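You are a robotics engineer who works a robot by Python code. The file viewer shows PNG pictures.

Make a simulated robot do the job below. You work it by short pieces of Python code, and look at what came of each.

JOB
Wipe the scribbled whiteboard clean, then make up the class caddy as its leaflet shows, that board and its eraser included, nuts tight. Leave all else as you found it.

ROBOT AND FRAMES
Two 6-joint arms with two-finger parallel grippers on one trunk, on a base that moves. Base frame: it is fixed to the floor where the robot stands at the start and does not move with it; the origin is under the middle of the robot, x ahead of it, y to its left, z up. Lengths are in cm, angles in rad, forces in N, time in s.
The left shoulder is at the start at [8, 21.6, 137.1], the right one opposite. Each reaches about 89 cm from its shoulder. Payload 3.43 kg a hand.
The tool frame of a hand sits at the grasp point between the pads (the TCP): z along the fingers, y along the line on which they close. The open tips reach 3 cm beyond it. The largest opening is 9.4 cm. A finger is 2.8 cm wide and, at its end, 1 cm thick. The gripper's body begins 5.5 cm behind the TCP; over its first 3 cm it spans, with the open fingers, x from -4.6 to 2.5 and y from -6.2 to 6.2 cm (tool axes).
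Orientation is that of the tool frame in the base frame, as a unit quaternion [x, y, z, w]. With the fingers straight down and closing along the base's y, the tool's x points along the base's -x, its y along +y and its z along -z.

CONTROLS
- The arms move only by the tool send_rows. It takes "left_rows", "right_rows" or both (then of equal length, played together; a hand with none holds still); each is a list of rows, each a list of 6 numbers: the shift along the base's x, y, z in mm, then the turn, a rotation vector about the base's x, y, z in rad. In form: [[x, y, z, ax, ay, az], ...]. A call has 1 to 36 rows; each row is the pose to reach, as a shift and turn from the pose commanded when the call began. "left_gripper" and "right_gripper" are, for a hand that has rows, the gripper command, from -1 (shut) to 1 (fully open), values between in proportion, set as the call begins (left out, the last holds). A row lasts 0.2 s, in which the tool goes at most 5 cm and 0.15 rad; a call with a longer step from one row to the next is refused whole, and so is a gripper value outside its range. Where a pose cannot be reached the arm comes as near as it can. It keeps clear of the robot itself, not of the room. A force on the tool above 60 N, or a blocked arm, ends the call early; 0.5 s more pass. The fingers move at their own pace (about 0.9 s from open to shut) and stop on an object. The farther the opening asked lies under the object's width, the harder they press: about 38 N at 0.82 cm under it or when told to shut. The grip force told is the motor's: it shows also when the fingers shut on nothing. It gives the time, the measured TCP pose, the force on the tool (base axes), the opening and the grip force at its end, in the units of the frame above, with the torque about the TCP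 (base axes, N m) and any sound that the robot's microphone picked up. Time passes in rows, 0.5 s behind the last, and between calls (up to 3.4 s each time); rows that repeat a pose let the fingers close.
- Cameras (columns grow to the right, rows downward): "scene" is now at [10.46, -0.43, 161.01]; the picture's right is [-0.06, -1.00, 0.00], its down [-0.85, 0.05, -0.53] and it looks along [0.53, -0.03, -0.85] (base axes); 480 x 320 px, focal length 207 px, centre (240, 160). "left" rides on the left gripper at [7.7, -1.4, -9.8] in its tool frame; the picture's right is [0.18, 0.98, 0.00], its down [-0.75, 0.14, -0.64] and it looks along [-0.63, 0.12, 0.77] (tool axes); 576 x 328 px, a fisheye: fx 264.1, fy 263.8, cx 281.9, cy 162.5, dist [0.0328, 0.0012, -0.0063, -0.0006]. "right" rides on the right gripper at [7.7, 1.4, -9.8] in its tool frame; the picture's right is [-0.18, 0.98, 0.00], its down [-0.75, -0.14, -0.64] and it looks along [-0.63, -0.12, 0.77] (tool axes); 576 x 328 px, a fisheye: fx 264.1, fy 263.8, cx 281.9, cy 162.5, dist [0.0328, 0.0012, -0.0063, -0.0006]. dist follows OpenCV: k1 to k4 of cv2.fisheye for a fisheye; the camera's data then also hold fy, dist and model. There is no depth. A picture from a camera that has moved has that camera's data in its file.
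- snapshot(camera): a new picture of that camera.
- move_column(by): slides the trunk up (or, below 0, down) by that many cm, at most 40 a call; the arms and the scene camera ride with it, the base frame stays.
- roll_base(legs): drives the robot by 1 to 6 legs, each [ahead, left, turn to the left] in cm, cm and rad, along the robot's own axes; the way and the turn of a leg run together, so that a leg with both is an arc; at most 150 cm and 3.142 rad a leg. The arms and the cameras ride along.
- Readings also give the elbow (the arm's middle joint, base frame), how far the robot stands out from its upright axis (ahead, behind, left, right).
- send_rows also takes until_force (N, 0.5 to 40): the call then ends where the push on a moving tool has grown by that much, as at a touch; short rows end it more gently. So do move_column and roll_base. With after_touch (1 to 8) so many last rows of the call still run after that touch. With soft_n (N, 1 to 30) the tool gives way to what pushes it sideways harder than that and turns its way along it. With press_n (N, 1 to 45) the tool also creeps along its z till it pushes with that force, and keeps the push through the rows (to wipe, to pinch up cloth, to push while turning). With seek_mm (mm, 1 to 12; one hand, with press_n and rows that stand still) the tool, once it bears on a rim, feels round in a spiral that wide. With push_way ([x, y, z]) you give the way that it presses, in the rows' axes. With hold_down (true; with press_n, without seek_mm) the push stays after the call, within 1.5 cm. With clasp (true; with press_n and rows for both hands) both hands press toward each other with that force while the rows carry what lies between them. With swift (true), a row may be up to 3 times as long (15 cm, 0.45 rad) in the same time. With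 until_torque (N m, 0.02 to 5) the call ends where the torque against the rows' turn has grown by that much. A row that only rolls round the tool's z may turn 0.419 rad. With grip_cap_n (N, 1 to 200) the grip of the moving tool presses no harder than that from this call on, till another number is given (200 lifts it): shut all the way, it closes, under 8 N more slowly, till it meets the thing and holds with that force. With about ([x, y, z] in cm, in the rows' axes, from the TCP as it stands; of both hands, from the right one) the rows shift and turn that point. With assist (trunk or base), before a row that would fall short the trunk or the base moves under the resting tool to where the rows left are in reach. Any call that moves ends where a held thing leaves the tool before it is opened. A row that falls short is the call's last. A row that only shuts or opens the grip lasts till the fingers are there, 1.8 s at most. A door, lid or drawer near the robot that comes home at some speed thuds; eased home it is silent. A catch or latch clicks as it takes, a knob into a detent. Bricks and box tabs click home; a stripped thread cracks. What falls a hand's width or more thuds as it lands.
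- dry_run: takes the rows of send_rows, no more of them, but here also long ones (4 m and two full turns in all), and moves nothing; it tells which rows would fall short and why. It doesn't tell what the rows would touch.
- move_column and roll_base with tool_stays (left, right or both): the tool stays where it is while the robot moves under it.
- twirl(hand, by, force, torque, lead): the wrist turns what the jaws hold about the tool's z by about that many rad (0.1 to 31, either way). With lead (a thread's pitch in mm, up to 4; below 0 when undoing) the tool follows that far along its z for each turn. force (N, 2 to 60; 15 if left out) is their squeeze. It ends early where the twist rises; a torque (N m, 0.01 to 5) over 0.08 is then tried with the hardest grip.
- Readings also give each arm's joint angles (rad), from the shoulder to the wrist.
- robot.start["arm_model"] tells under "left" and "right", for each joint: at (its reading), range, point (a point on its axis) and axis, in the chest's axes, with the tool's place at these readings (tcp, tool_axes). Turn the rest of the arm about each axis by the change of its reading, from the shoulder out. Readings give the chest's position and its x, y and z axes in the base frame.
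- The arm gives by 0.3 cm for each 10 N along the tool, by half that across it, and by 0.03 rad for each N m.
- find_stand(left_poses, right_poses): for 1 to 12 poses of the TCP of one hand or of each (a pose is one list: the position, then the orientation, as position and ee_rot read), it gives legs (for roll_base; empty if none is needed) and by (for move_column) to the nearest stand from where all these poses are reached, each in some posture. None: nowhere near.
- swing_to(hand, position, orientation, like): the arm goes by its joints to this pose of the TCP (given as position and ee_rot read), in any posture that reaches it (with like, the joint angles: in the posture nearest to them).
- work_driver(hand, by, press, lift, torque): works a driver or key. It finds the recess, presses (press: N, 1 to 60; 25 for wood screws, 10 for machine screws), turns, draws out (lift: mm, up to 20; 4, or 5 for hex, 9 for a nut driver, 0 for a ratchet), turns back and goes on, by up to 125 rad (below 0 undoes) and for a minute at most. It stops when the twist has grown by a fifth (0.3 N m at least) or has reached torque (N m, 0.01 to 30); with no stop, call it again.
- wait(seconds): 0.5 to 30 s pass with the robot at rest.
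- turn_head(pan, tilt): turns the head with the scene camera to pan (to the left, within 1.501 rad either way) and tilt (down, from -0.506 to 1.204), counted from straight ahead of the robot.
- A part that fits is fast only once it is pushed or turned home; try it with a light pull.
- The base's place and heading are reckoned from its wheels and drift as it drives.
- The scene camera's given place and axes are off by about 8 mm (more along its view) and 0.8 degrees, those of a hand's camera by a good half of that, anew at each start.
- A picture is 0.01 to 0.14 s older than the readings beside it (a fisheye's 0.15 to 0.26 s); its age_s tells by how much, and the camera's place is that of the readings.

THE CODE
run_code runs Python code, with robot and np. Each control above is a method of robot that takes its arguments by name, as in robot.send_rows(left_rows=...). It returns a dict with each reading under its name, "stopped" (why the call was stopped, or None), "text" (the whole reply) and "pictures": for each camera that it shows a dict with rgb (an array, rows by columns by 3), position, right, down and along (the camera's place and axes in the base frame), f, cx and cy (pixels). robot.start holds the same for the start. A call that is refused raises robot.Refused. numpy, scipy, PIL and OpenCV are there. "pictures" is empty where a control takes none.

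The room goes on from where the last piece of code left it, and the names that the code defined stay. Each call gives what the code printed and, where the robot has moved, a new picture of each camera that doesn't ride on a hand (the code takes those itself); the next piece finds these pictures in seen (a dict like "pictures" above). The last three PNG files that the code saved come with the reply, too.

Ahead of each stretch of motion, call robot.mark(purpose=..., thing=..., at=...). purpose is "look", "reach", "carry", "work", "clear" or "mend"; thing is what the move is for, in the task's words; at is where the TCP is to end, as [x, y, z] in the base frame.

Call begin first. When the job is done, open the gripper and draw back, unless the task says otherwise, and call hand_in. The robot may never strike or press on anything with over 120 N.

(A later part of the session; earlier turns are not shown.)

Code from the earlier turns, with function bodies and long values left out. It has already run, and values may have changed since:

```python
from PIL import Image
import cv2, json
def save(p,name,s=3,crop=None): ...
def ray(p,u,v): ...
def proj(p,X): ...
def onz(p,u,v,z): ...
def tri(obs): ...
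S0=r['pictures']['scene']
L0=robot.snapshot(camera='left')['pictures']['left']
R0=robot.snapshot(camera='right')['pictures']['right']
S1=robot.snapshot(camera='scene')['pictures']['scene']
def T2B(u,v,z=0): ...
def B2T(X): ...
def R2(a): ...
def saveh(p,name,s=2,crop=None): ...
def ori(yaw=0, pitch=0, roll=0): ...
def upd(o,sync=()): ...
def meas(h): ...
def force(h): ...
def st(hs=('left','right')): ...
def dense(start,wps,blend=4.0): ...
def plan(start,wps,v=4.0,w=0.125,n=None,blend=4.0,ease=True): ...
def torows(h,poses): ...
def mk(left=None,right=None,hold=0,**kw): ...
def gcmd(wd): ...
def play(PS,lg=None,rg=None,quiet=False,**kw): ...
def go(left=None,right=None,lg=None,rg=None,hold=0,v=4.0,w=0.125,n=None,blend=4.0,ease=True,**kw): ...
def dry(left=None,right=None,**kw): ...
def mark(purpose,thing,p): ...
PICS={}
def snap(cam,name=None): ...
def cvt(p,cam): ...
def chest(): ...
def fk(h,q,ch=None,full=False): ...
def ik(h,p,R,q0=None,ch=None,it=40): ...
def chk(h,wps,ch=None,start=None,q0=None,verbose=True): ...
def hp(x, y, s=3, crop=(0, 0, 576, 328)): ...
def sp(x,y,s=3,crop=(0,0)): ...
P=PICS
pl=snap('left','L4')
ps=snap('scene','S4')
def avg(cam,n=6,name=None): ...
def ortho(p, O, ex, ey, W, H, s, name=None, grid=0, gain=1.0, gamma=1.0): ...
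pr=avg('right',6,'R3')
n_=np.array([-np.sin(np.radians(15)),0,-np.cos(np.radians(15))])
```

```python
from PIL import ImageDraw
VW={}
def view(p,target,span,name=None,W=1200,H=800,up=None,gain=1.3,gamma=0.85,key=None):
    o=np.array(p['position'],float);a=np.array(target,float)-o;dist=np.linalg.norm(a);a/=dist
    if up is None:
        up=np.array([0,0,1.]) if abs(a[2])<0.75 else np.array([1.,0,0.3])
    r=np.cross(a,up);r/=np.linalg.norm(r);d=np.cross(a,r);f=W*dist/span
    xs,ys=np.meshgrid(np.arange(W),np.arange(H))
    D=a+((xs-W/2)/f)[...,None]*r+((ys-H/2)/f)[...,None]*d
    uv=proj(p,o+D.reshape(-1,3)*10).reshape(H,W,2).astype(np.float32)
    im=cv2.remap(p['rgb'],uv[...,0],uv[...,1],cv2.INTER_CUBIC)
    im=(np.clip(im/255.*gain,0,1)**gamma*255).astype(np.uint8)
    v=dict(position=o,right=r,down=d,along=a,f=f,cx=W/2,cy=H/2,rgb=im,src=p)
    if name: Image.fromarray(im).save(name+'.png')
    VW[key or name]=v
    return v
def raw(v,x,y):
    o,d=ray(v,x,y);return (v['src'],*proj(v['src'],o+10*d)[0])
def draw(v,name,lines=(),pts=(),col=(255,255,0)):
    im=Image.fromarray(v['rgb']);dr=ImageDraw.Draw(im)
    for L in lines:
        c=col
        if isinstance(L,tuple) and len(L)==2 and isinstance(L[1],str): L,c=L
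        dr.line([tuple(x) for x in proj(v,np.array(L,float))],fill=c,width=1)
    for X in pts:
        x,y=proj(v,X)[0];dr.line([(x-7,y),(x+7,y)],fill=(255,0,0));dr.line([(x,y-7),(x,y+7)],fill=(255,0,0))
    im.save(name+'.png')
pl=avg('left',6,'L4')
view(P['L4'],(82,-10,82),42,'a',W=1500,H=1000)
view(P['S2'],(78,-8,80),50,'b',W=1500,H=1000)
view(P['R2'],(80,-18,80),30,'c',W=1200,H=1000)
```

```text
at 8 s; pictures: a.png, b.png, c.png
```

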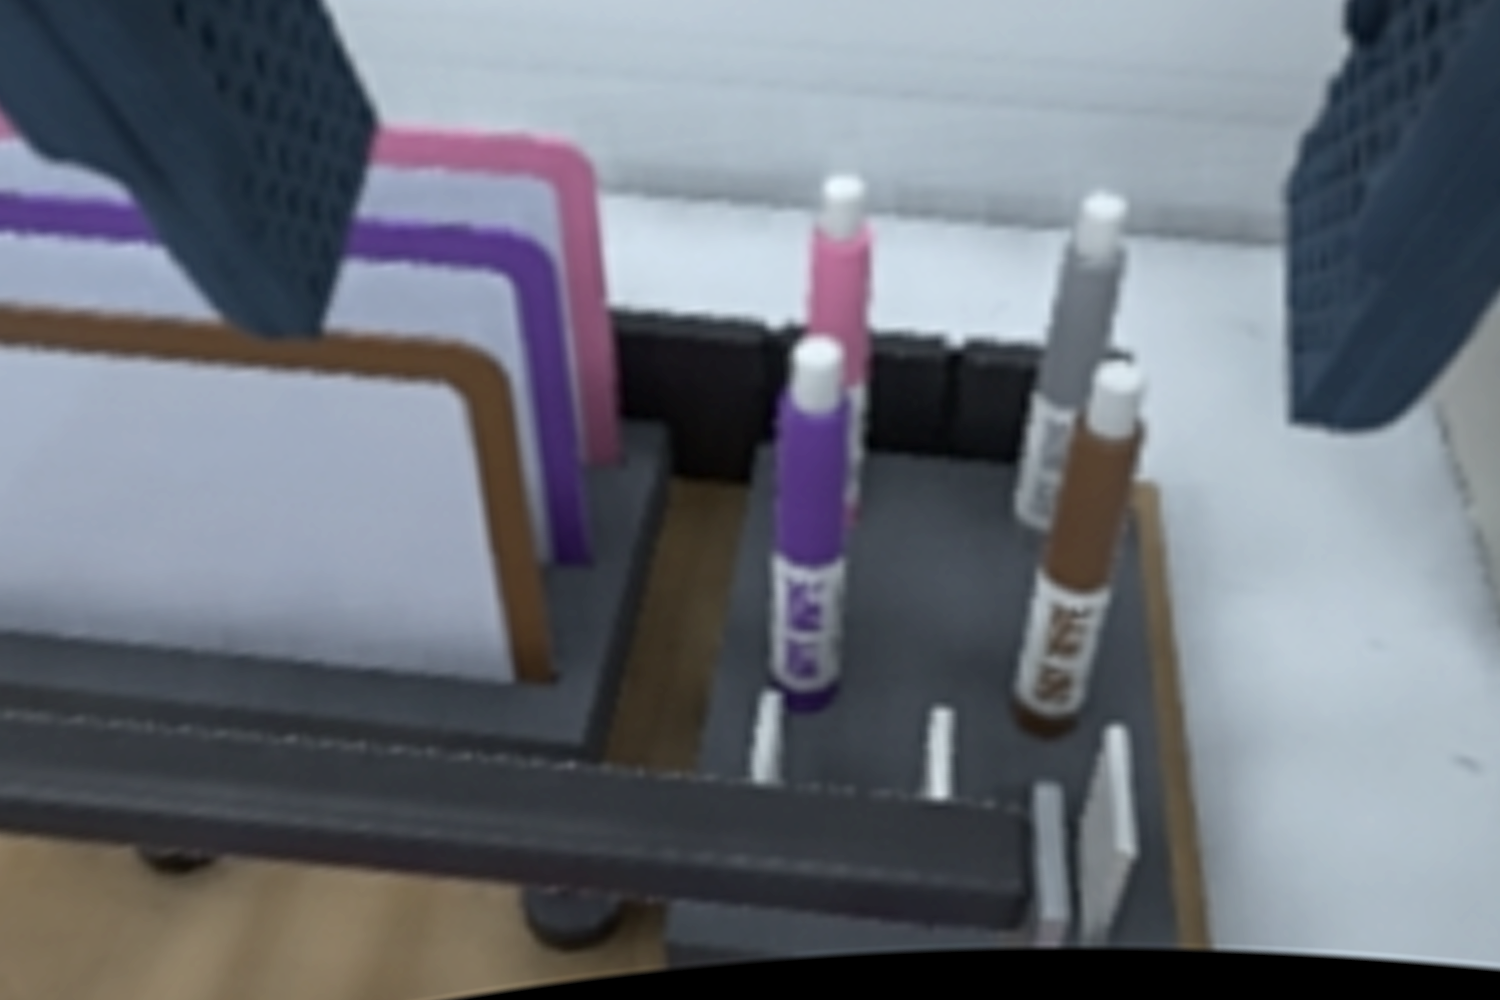

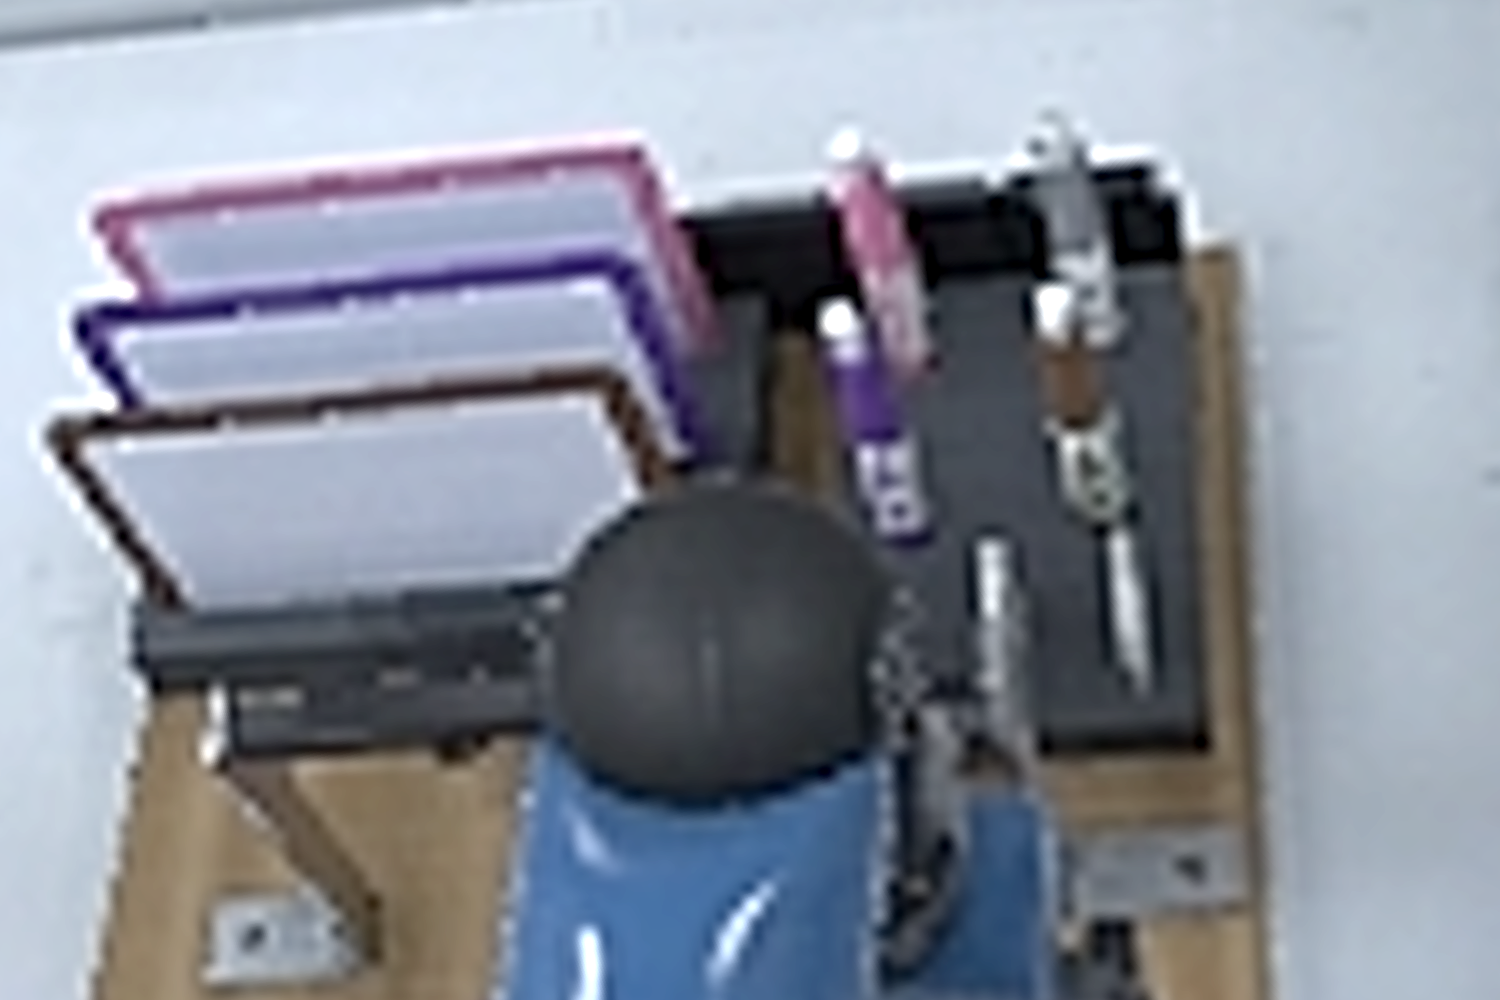

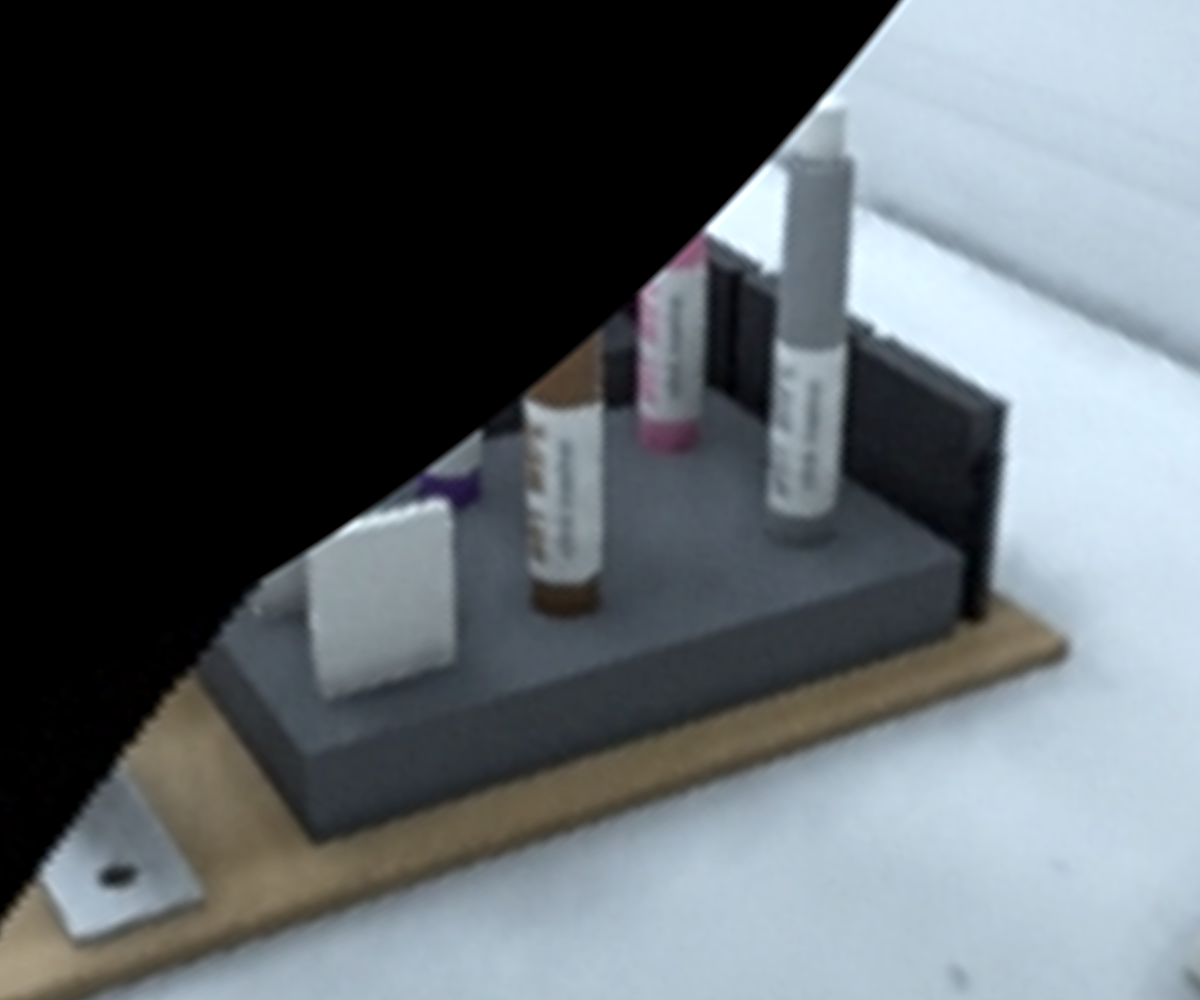

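```python
OBS={}
def ob(vn,**k):
    v=VW[vn]
    for n,(x,y) in k.items():
        p,a,b=raw(v,x,y);pn=[q for q in PICS if PICS[q] is p][0]
        OBS.setdefault(n,{})[pn]=(a,b)
ob('a',mgray=(1103,203),mpink=(845,185),mpurp=(818,348),mbrown=(1120,373),trBR=(1157,485),stR=(1132,355),d3b=(1115,728),d3f=(1128,855),speck=(1467,763),mbrownL=(1075,590),mgrayL=(1053,405),d2b=(941,710),d1b=(770,693))
ob('b',mgray=(1055,135),mpink=(848,145),mpurp=(840,315),mbrown=(1055,297),trBR=(1240,248),d3b=(1120,535),speck=(1490,472),hR=(1190,863),hL=(255,937),rackFR=(1205,715),d2b=(992,545))
ob('c',trBR=(1068,642),stR=(1005,402),d3b=(445,500),d3f=(308,543),speck=(957,973),hR=(117,876),rackFR=(307,760))
del OBS['mbrownL'],OBS['mgrayL']
view(P['L3'],(62,-12,77),42,'a',W=1500,H=1100)
view(P['L2'],(58,-16,77),46,'b',W=1500,H=1100)
view(P['S4'],(58,-30,77),75,'c',W=1600,H=1000)
```

```text
at 8 s; pictures: a.png, b.png, c.png
```

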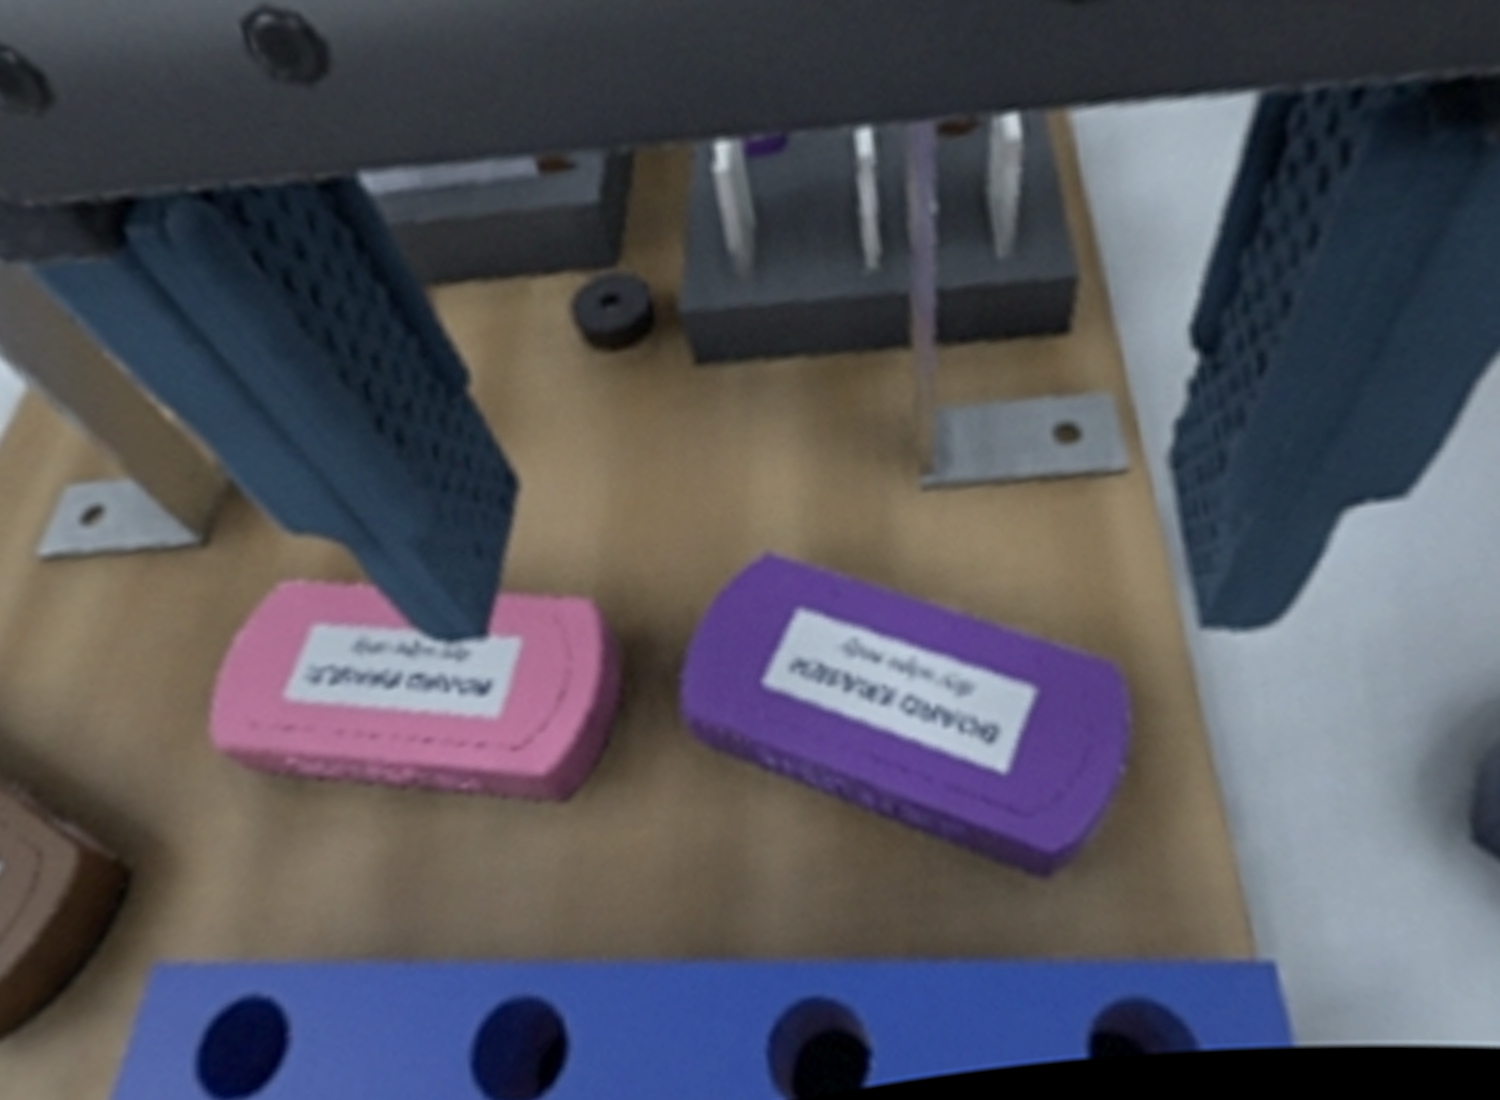

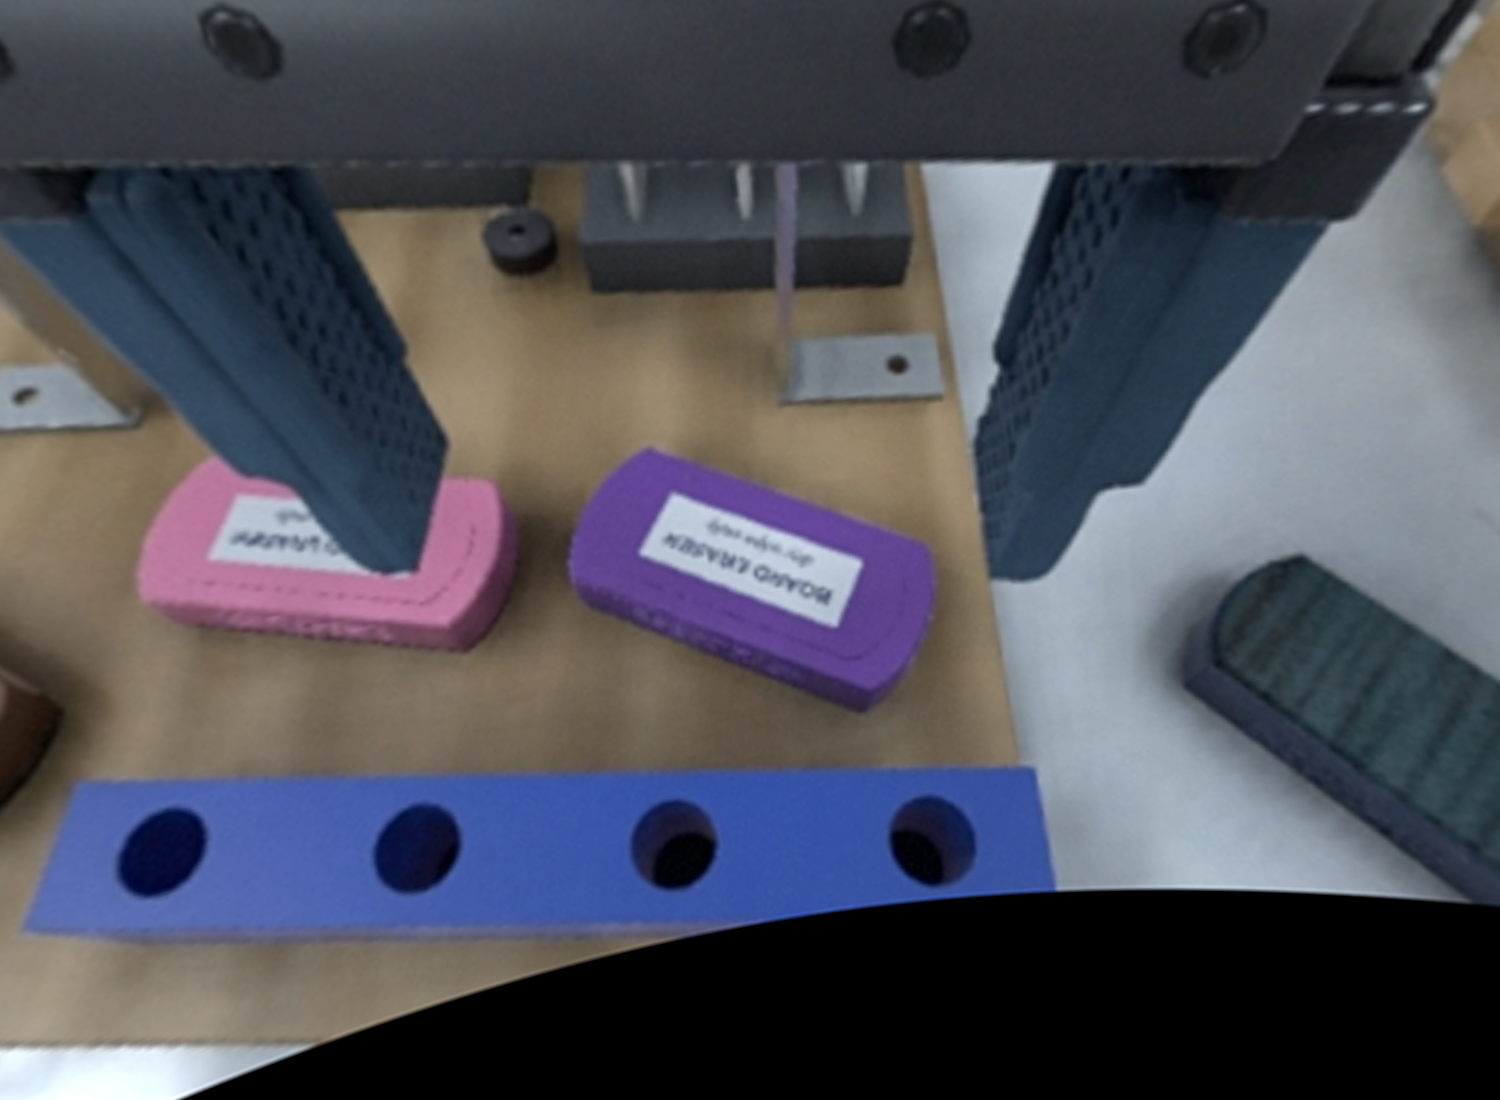

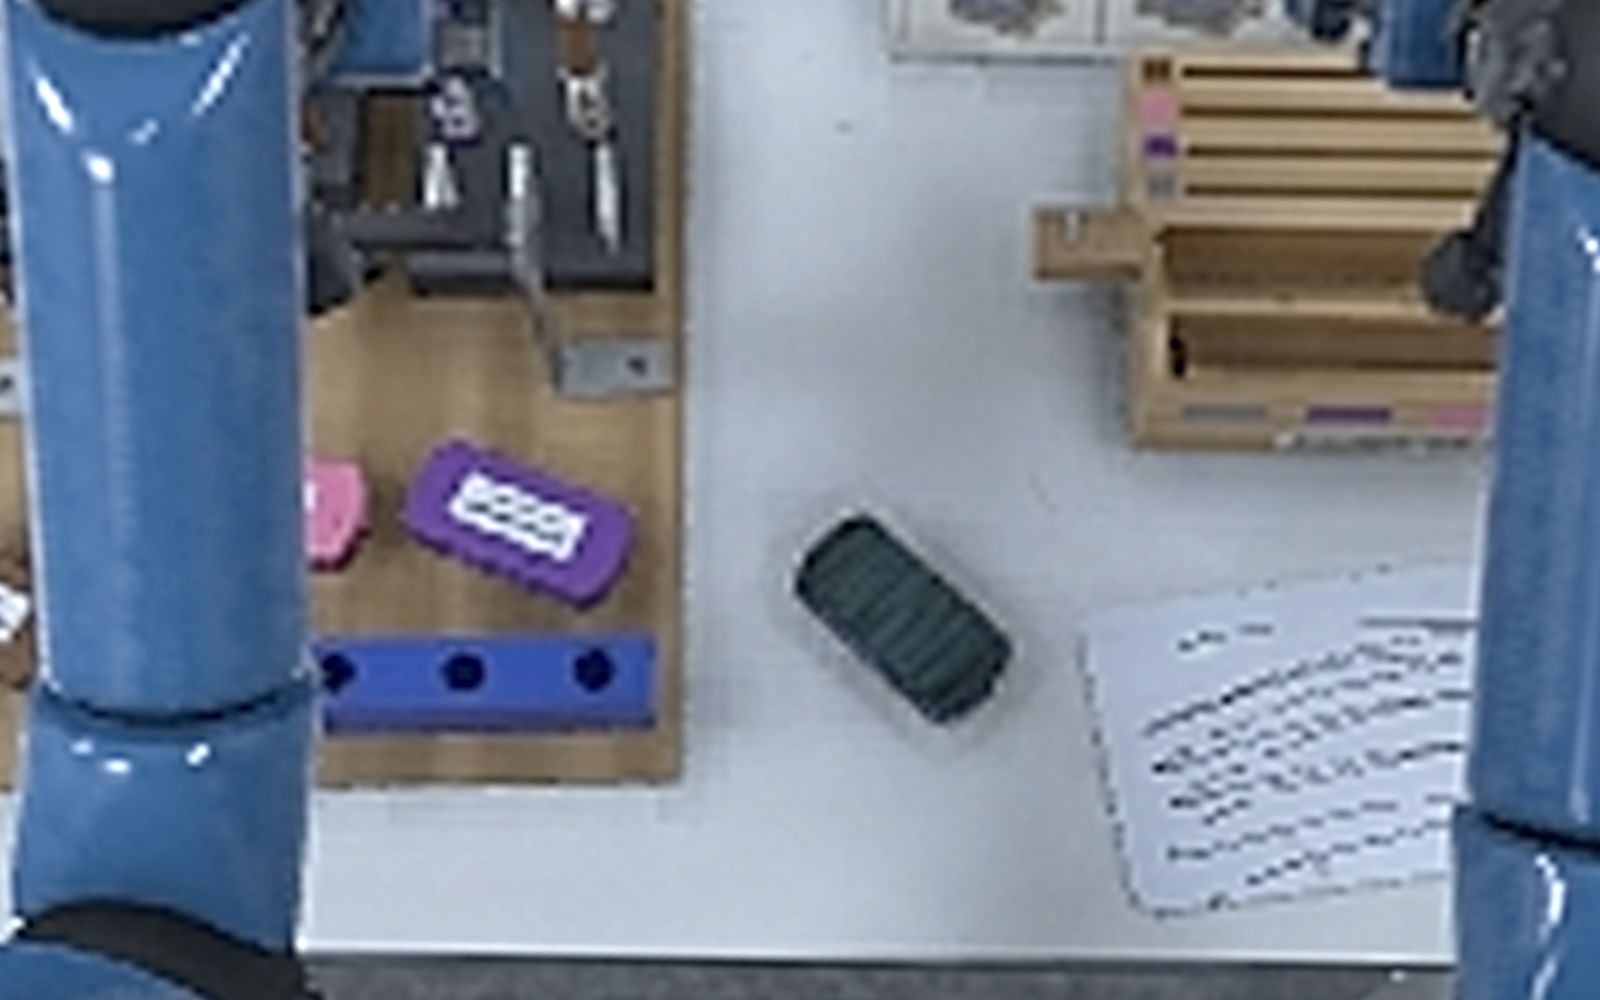

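```python
ob('a',hR=(1067,432),hL=(92,515),nut2=(609,300),rackFR=(1077,275),pu1=(799,607),pu2=(1037,686),pu3=(1006,773),pu4=(762,683),pi1=(313,626),pi2=(522,637),pi3=(499,717),pi4=(284,701),bh1=(243,1046),bh2=(519,1049),blBL=(155,963),blBR=(1275,962),d3f=(1010,122),d2f=(863,135),d1f=(728,148),rackFL=(683,312),ftR1=(1128,466),ftR2=(1111,393))
ob('b',hR=(897,364),hL=(25,395),nut2=(516,230),rackFR=(912,235),pu1=(672,493),pu2=(863,561),pu3=(836,628),pu4=(639,552),pi1=(238,495),pi4=(208,560),bh1=(162,852),bh2=(417,848),bh3=(673,844),bh4=(932,840),blBL=(78,781),blBR=(1034,768),blFL=(24,931),rackFL=(581,241),ftR1=(943,395),ftR2=(935,335))
ob('c',hR=(638,366),speck=(843,126),bh2=(333,671),bh3=(464,671),bh4=(593,670),blBR=(655,636),pu1=(468,472),pu2=(586,518),pu3=(571,560),pu4=(449,512),cadFLb=(1135,446),leafL=(893,57),stkG=(1161,186),stkPu=(1161,146),stkPi=(1159,108),stkB=(1157,69),earLF=(1036,268),earLB=(1034,208))
P['L0']=cvt(L0,'left');P['R0']=cvt(R0,'right');P['S0']=cvt(S0,'scene');P['S1']=cvt(S1,'scene')
for k in ('L0','R0','S0','S1'): P[k]['stand']=0
view(P['R2'],(72,-58,81),44,'a',W=1600,H=1100)
view(P['L3'],(72,-48,80),30,'b',W=1000,H=1000)
view(P['L4'],(80,-48,84),40,'c',W=1000,H=1000)
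```

```text
at 8 s; pictures: a.png, b.png, c.png
```

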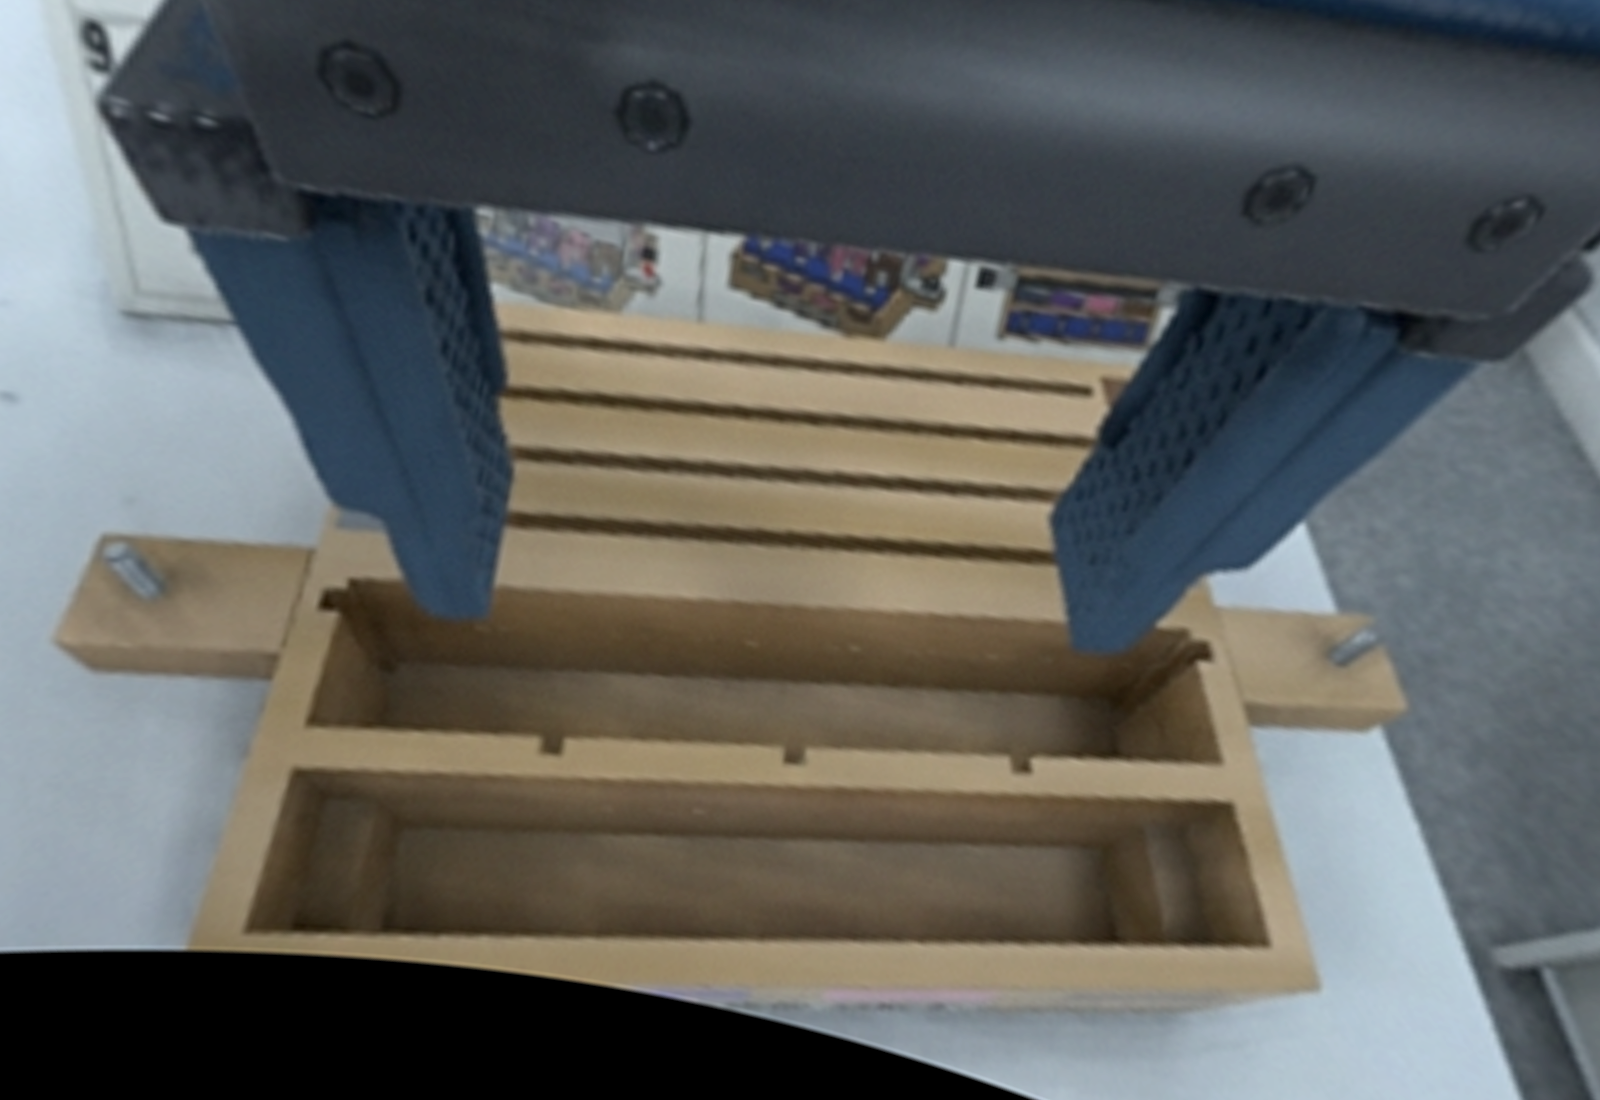

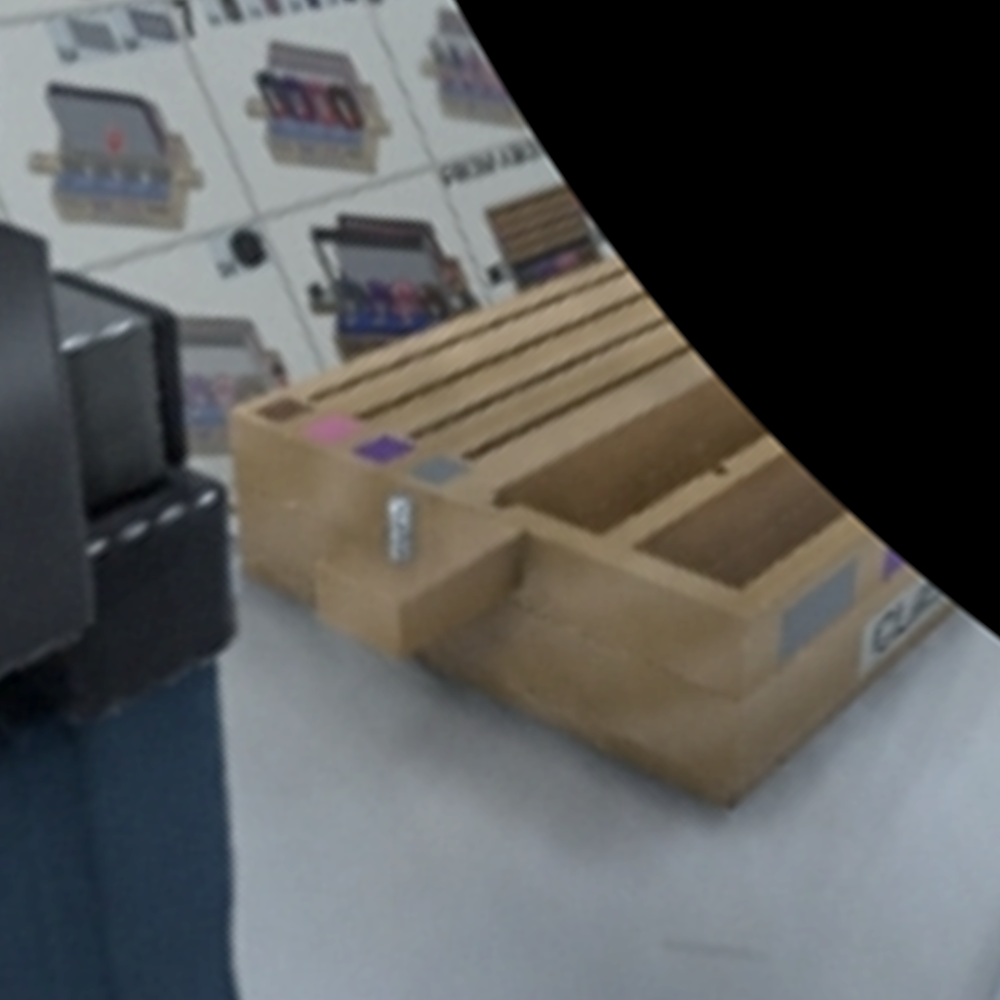

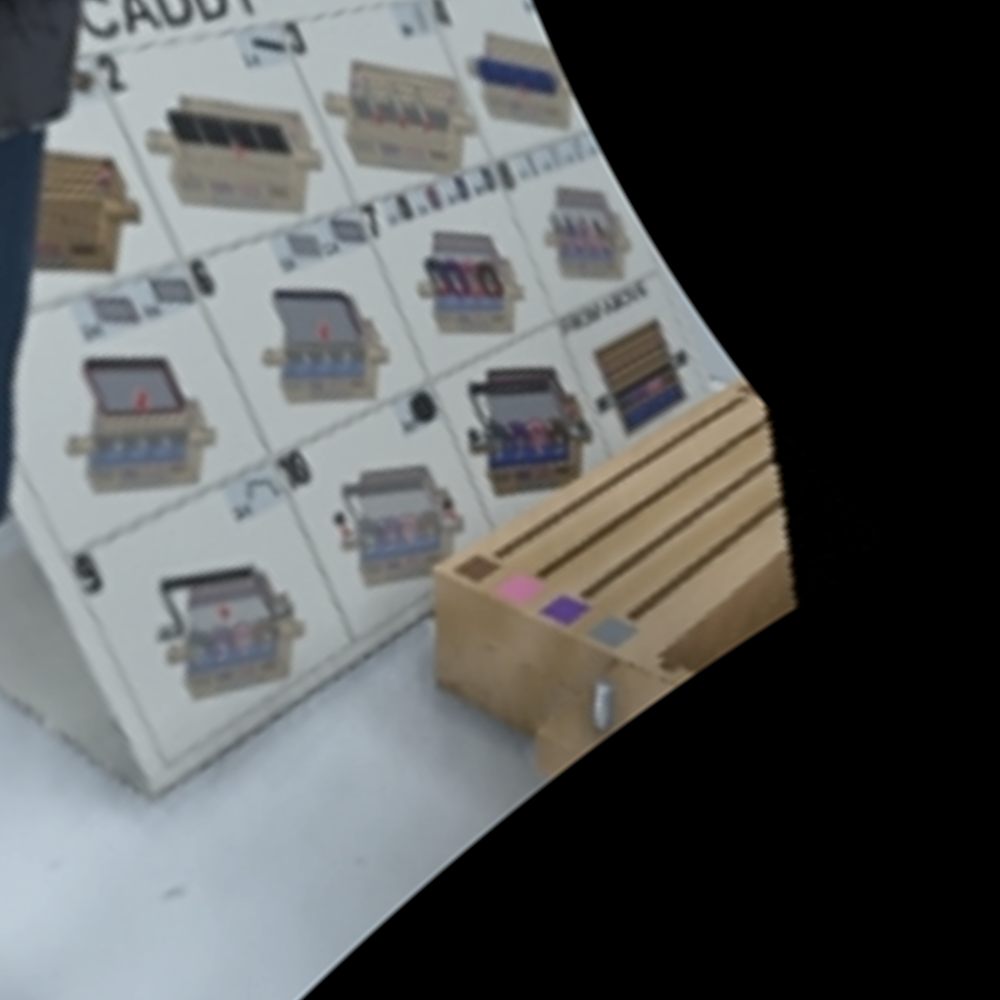

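```python
ob('a',studL=(115,549),studR=(1372,637),earLF=(55,638),earLB=(104,535),earRF=(1406,708),cFR=(1320,988),fpFL=(245,932),fpBL=(293,769),fpBR=(1233,802),fpFR=(1272,945),mpFL=(305,727),mpFR=(1222,765),mpBL=(351,578),mpBR=(1187,629),g1=(552,745),g2=(794,755),g3=(1021,764),sgL=(332,599),sgR=(1199,651),speck=(8,397),leafL=(124,313),s4R=(1091,389))
ob('b',studL=(399,498),earLF=(402,602),earLB=(317,563),cFL=(745,612),fpFL=(738,586),fpBL=(634,545),mpFL=(600,531),mpBL=(497,491),g1=(720,469),cBL=(231,410),stkG=(439,469),stkPu=(384,449),stkPi=(332,429),stkB=(282,410),cadFLb=(730,808),lnut=(245,247),s1L=(467,457),s2L=(412,436),s3L=(360,418),s4L=(312,401))
ob('c',studL=(603,685),cBL=(434,569),stkG=(614,629),stkPu=(565,608),stkPi=(520,588),stkB=(478,568),leafL=(152,797),speck=(175,892),lnut=(422,407),mpBL=(659,657),s1L=(630,616),s2L=(584,596),s3L=(540,576),s4L=(496,556),s4R=(741,397),lx1=(281,452),lx2=(433,384),lx3=(188,264),lx4=(358,207),earLB=(537,731))
view(P['R3'],(88,-55,88),50,'a',W=1500,H=1000)
view(P['L0'],(52,-22,77),50,'b',W=1500,H=1000)
view(P['R0'],(55,-50,77),45,'c',W=1500,H=1000)
```

```text
at 8 s; pictures: a.png, b.png, c.png
```

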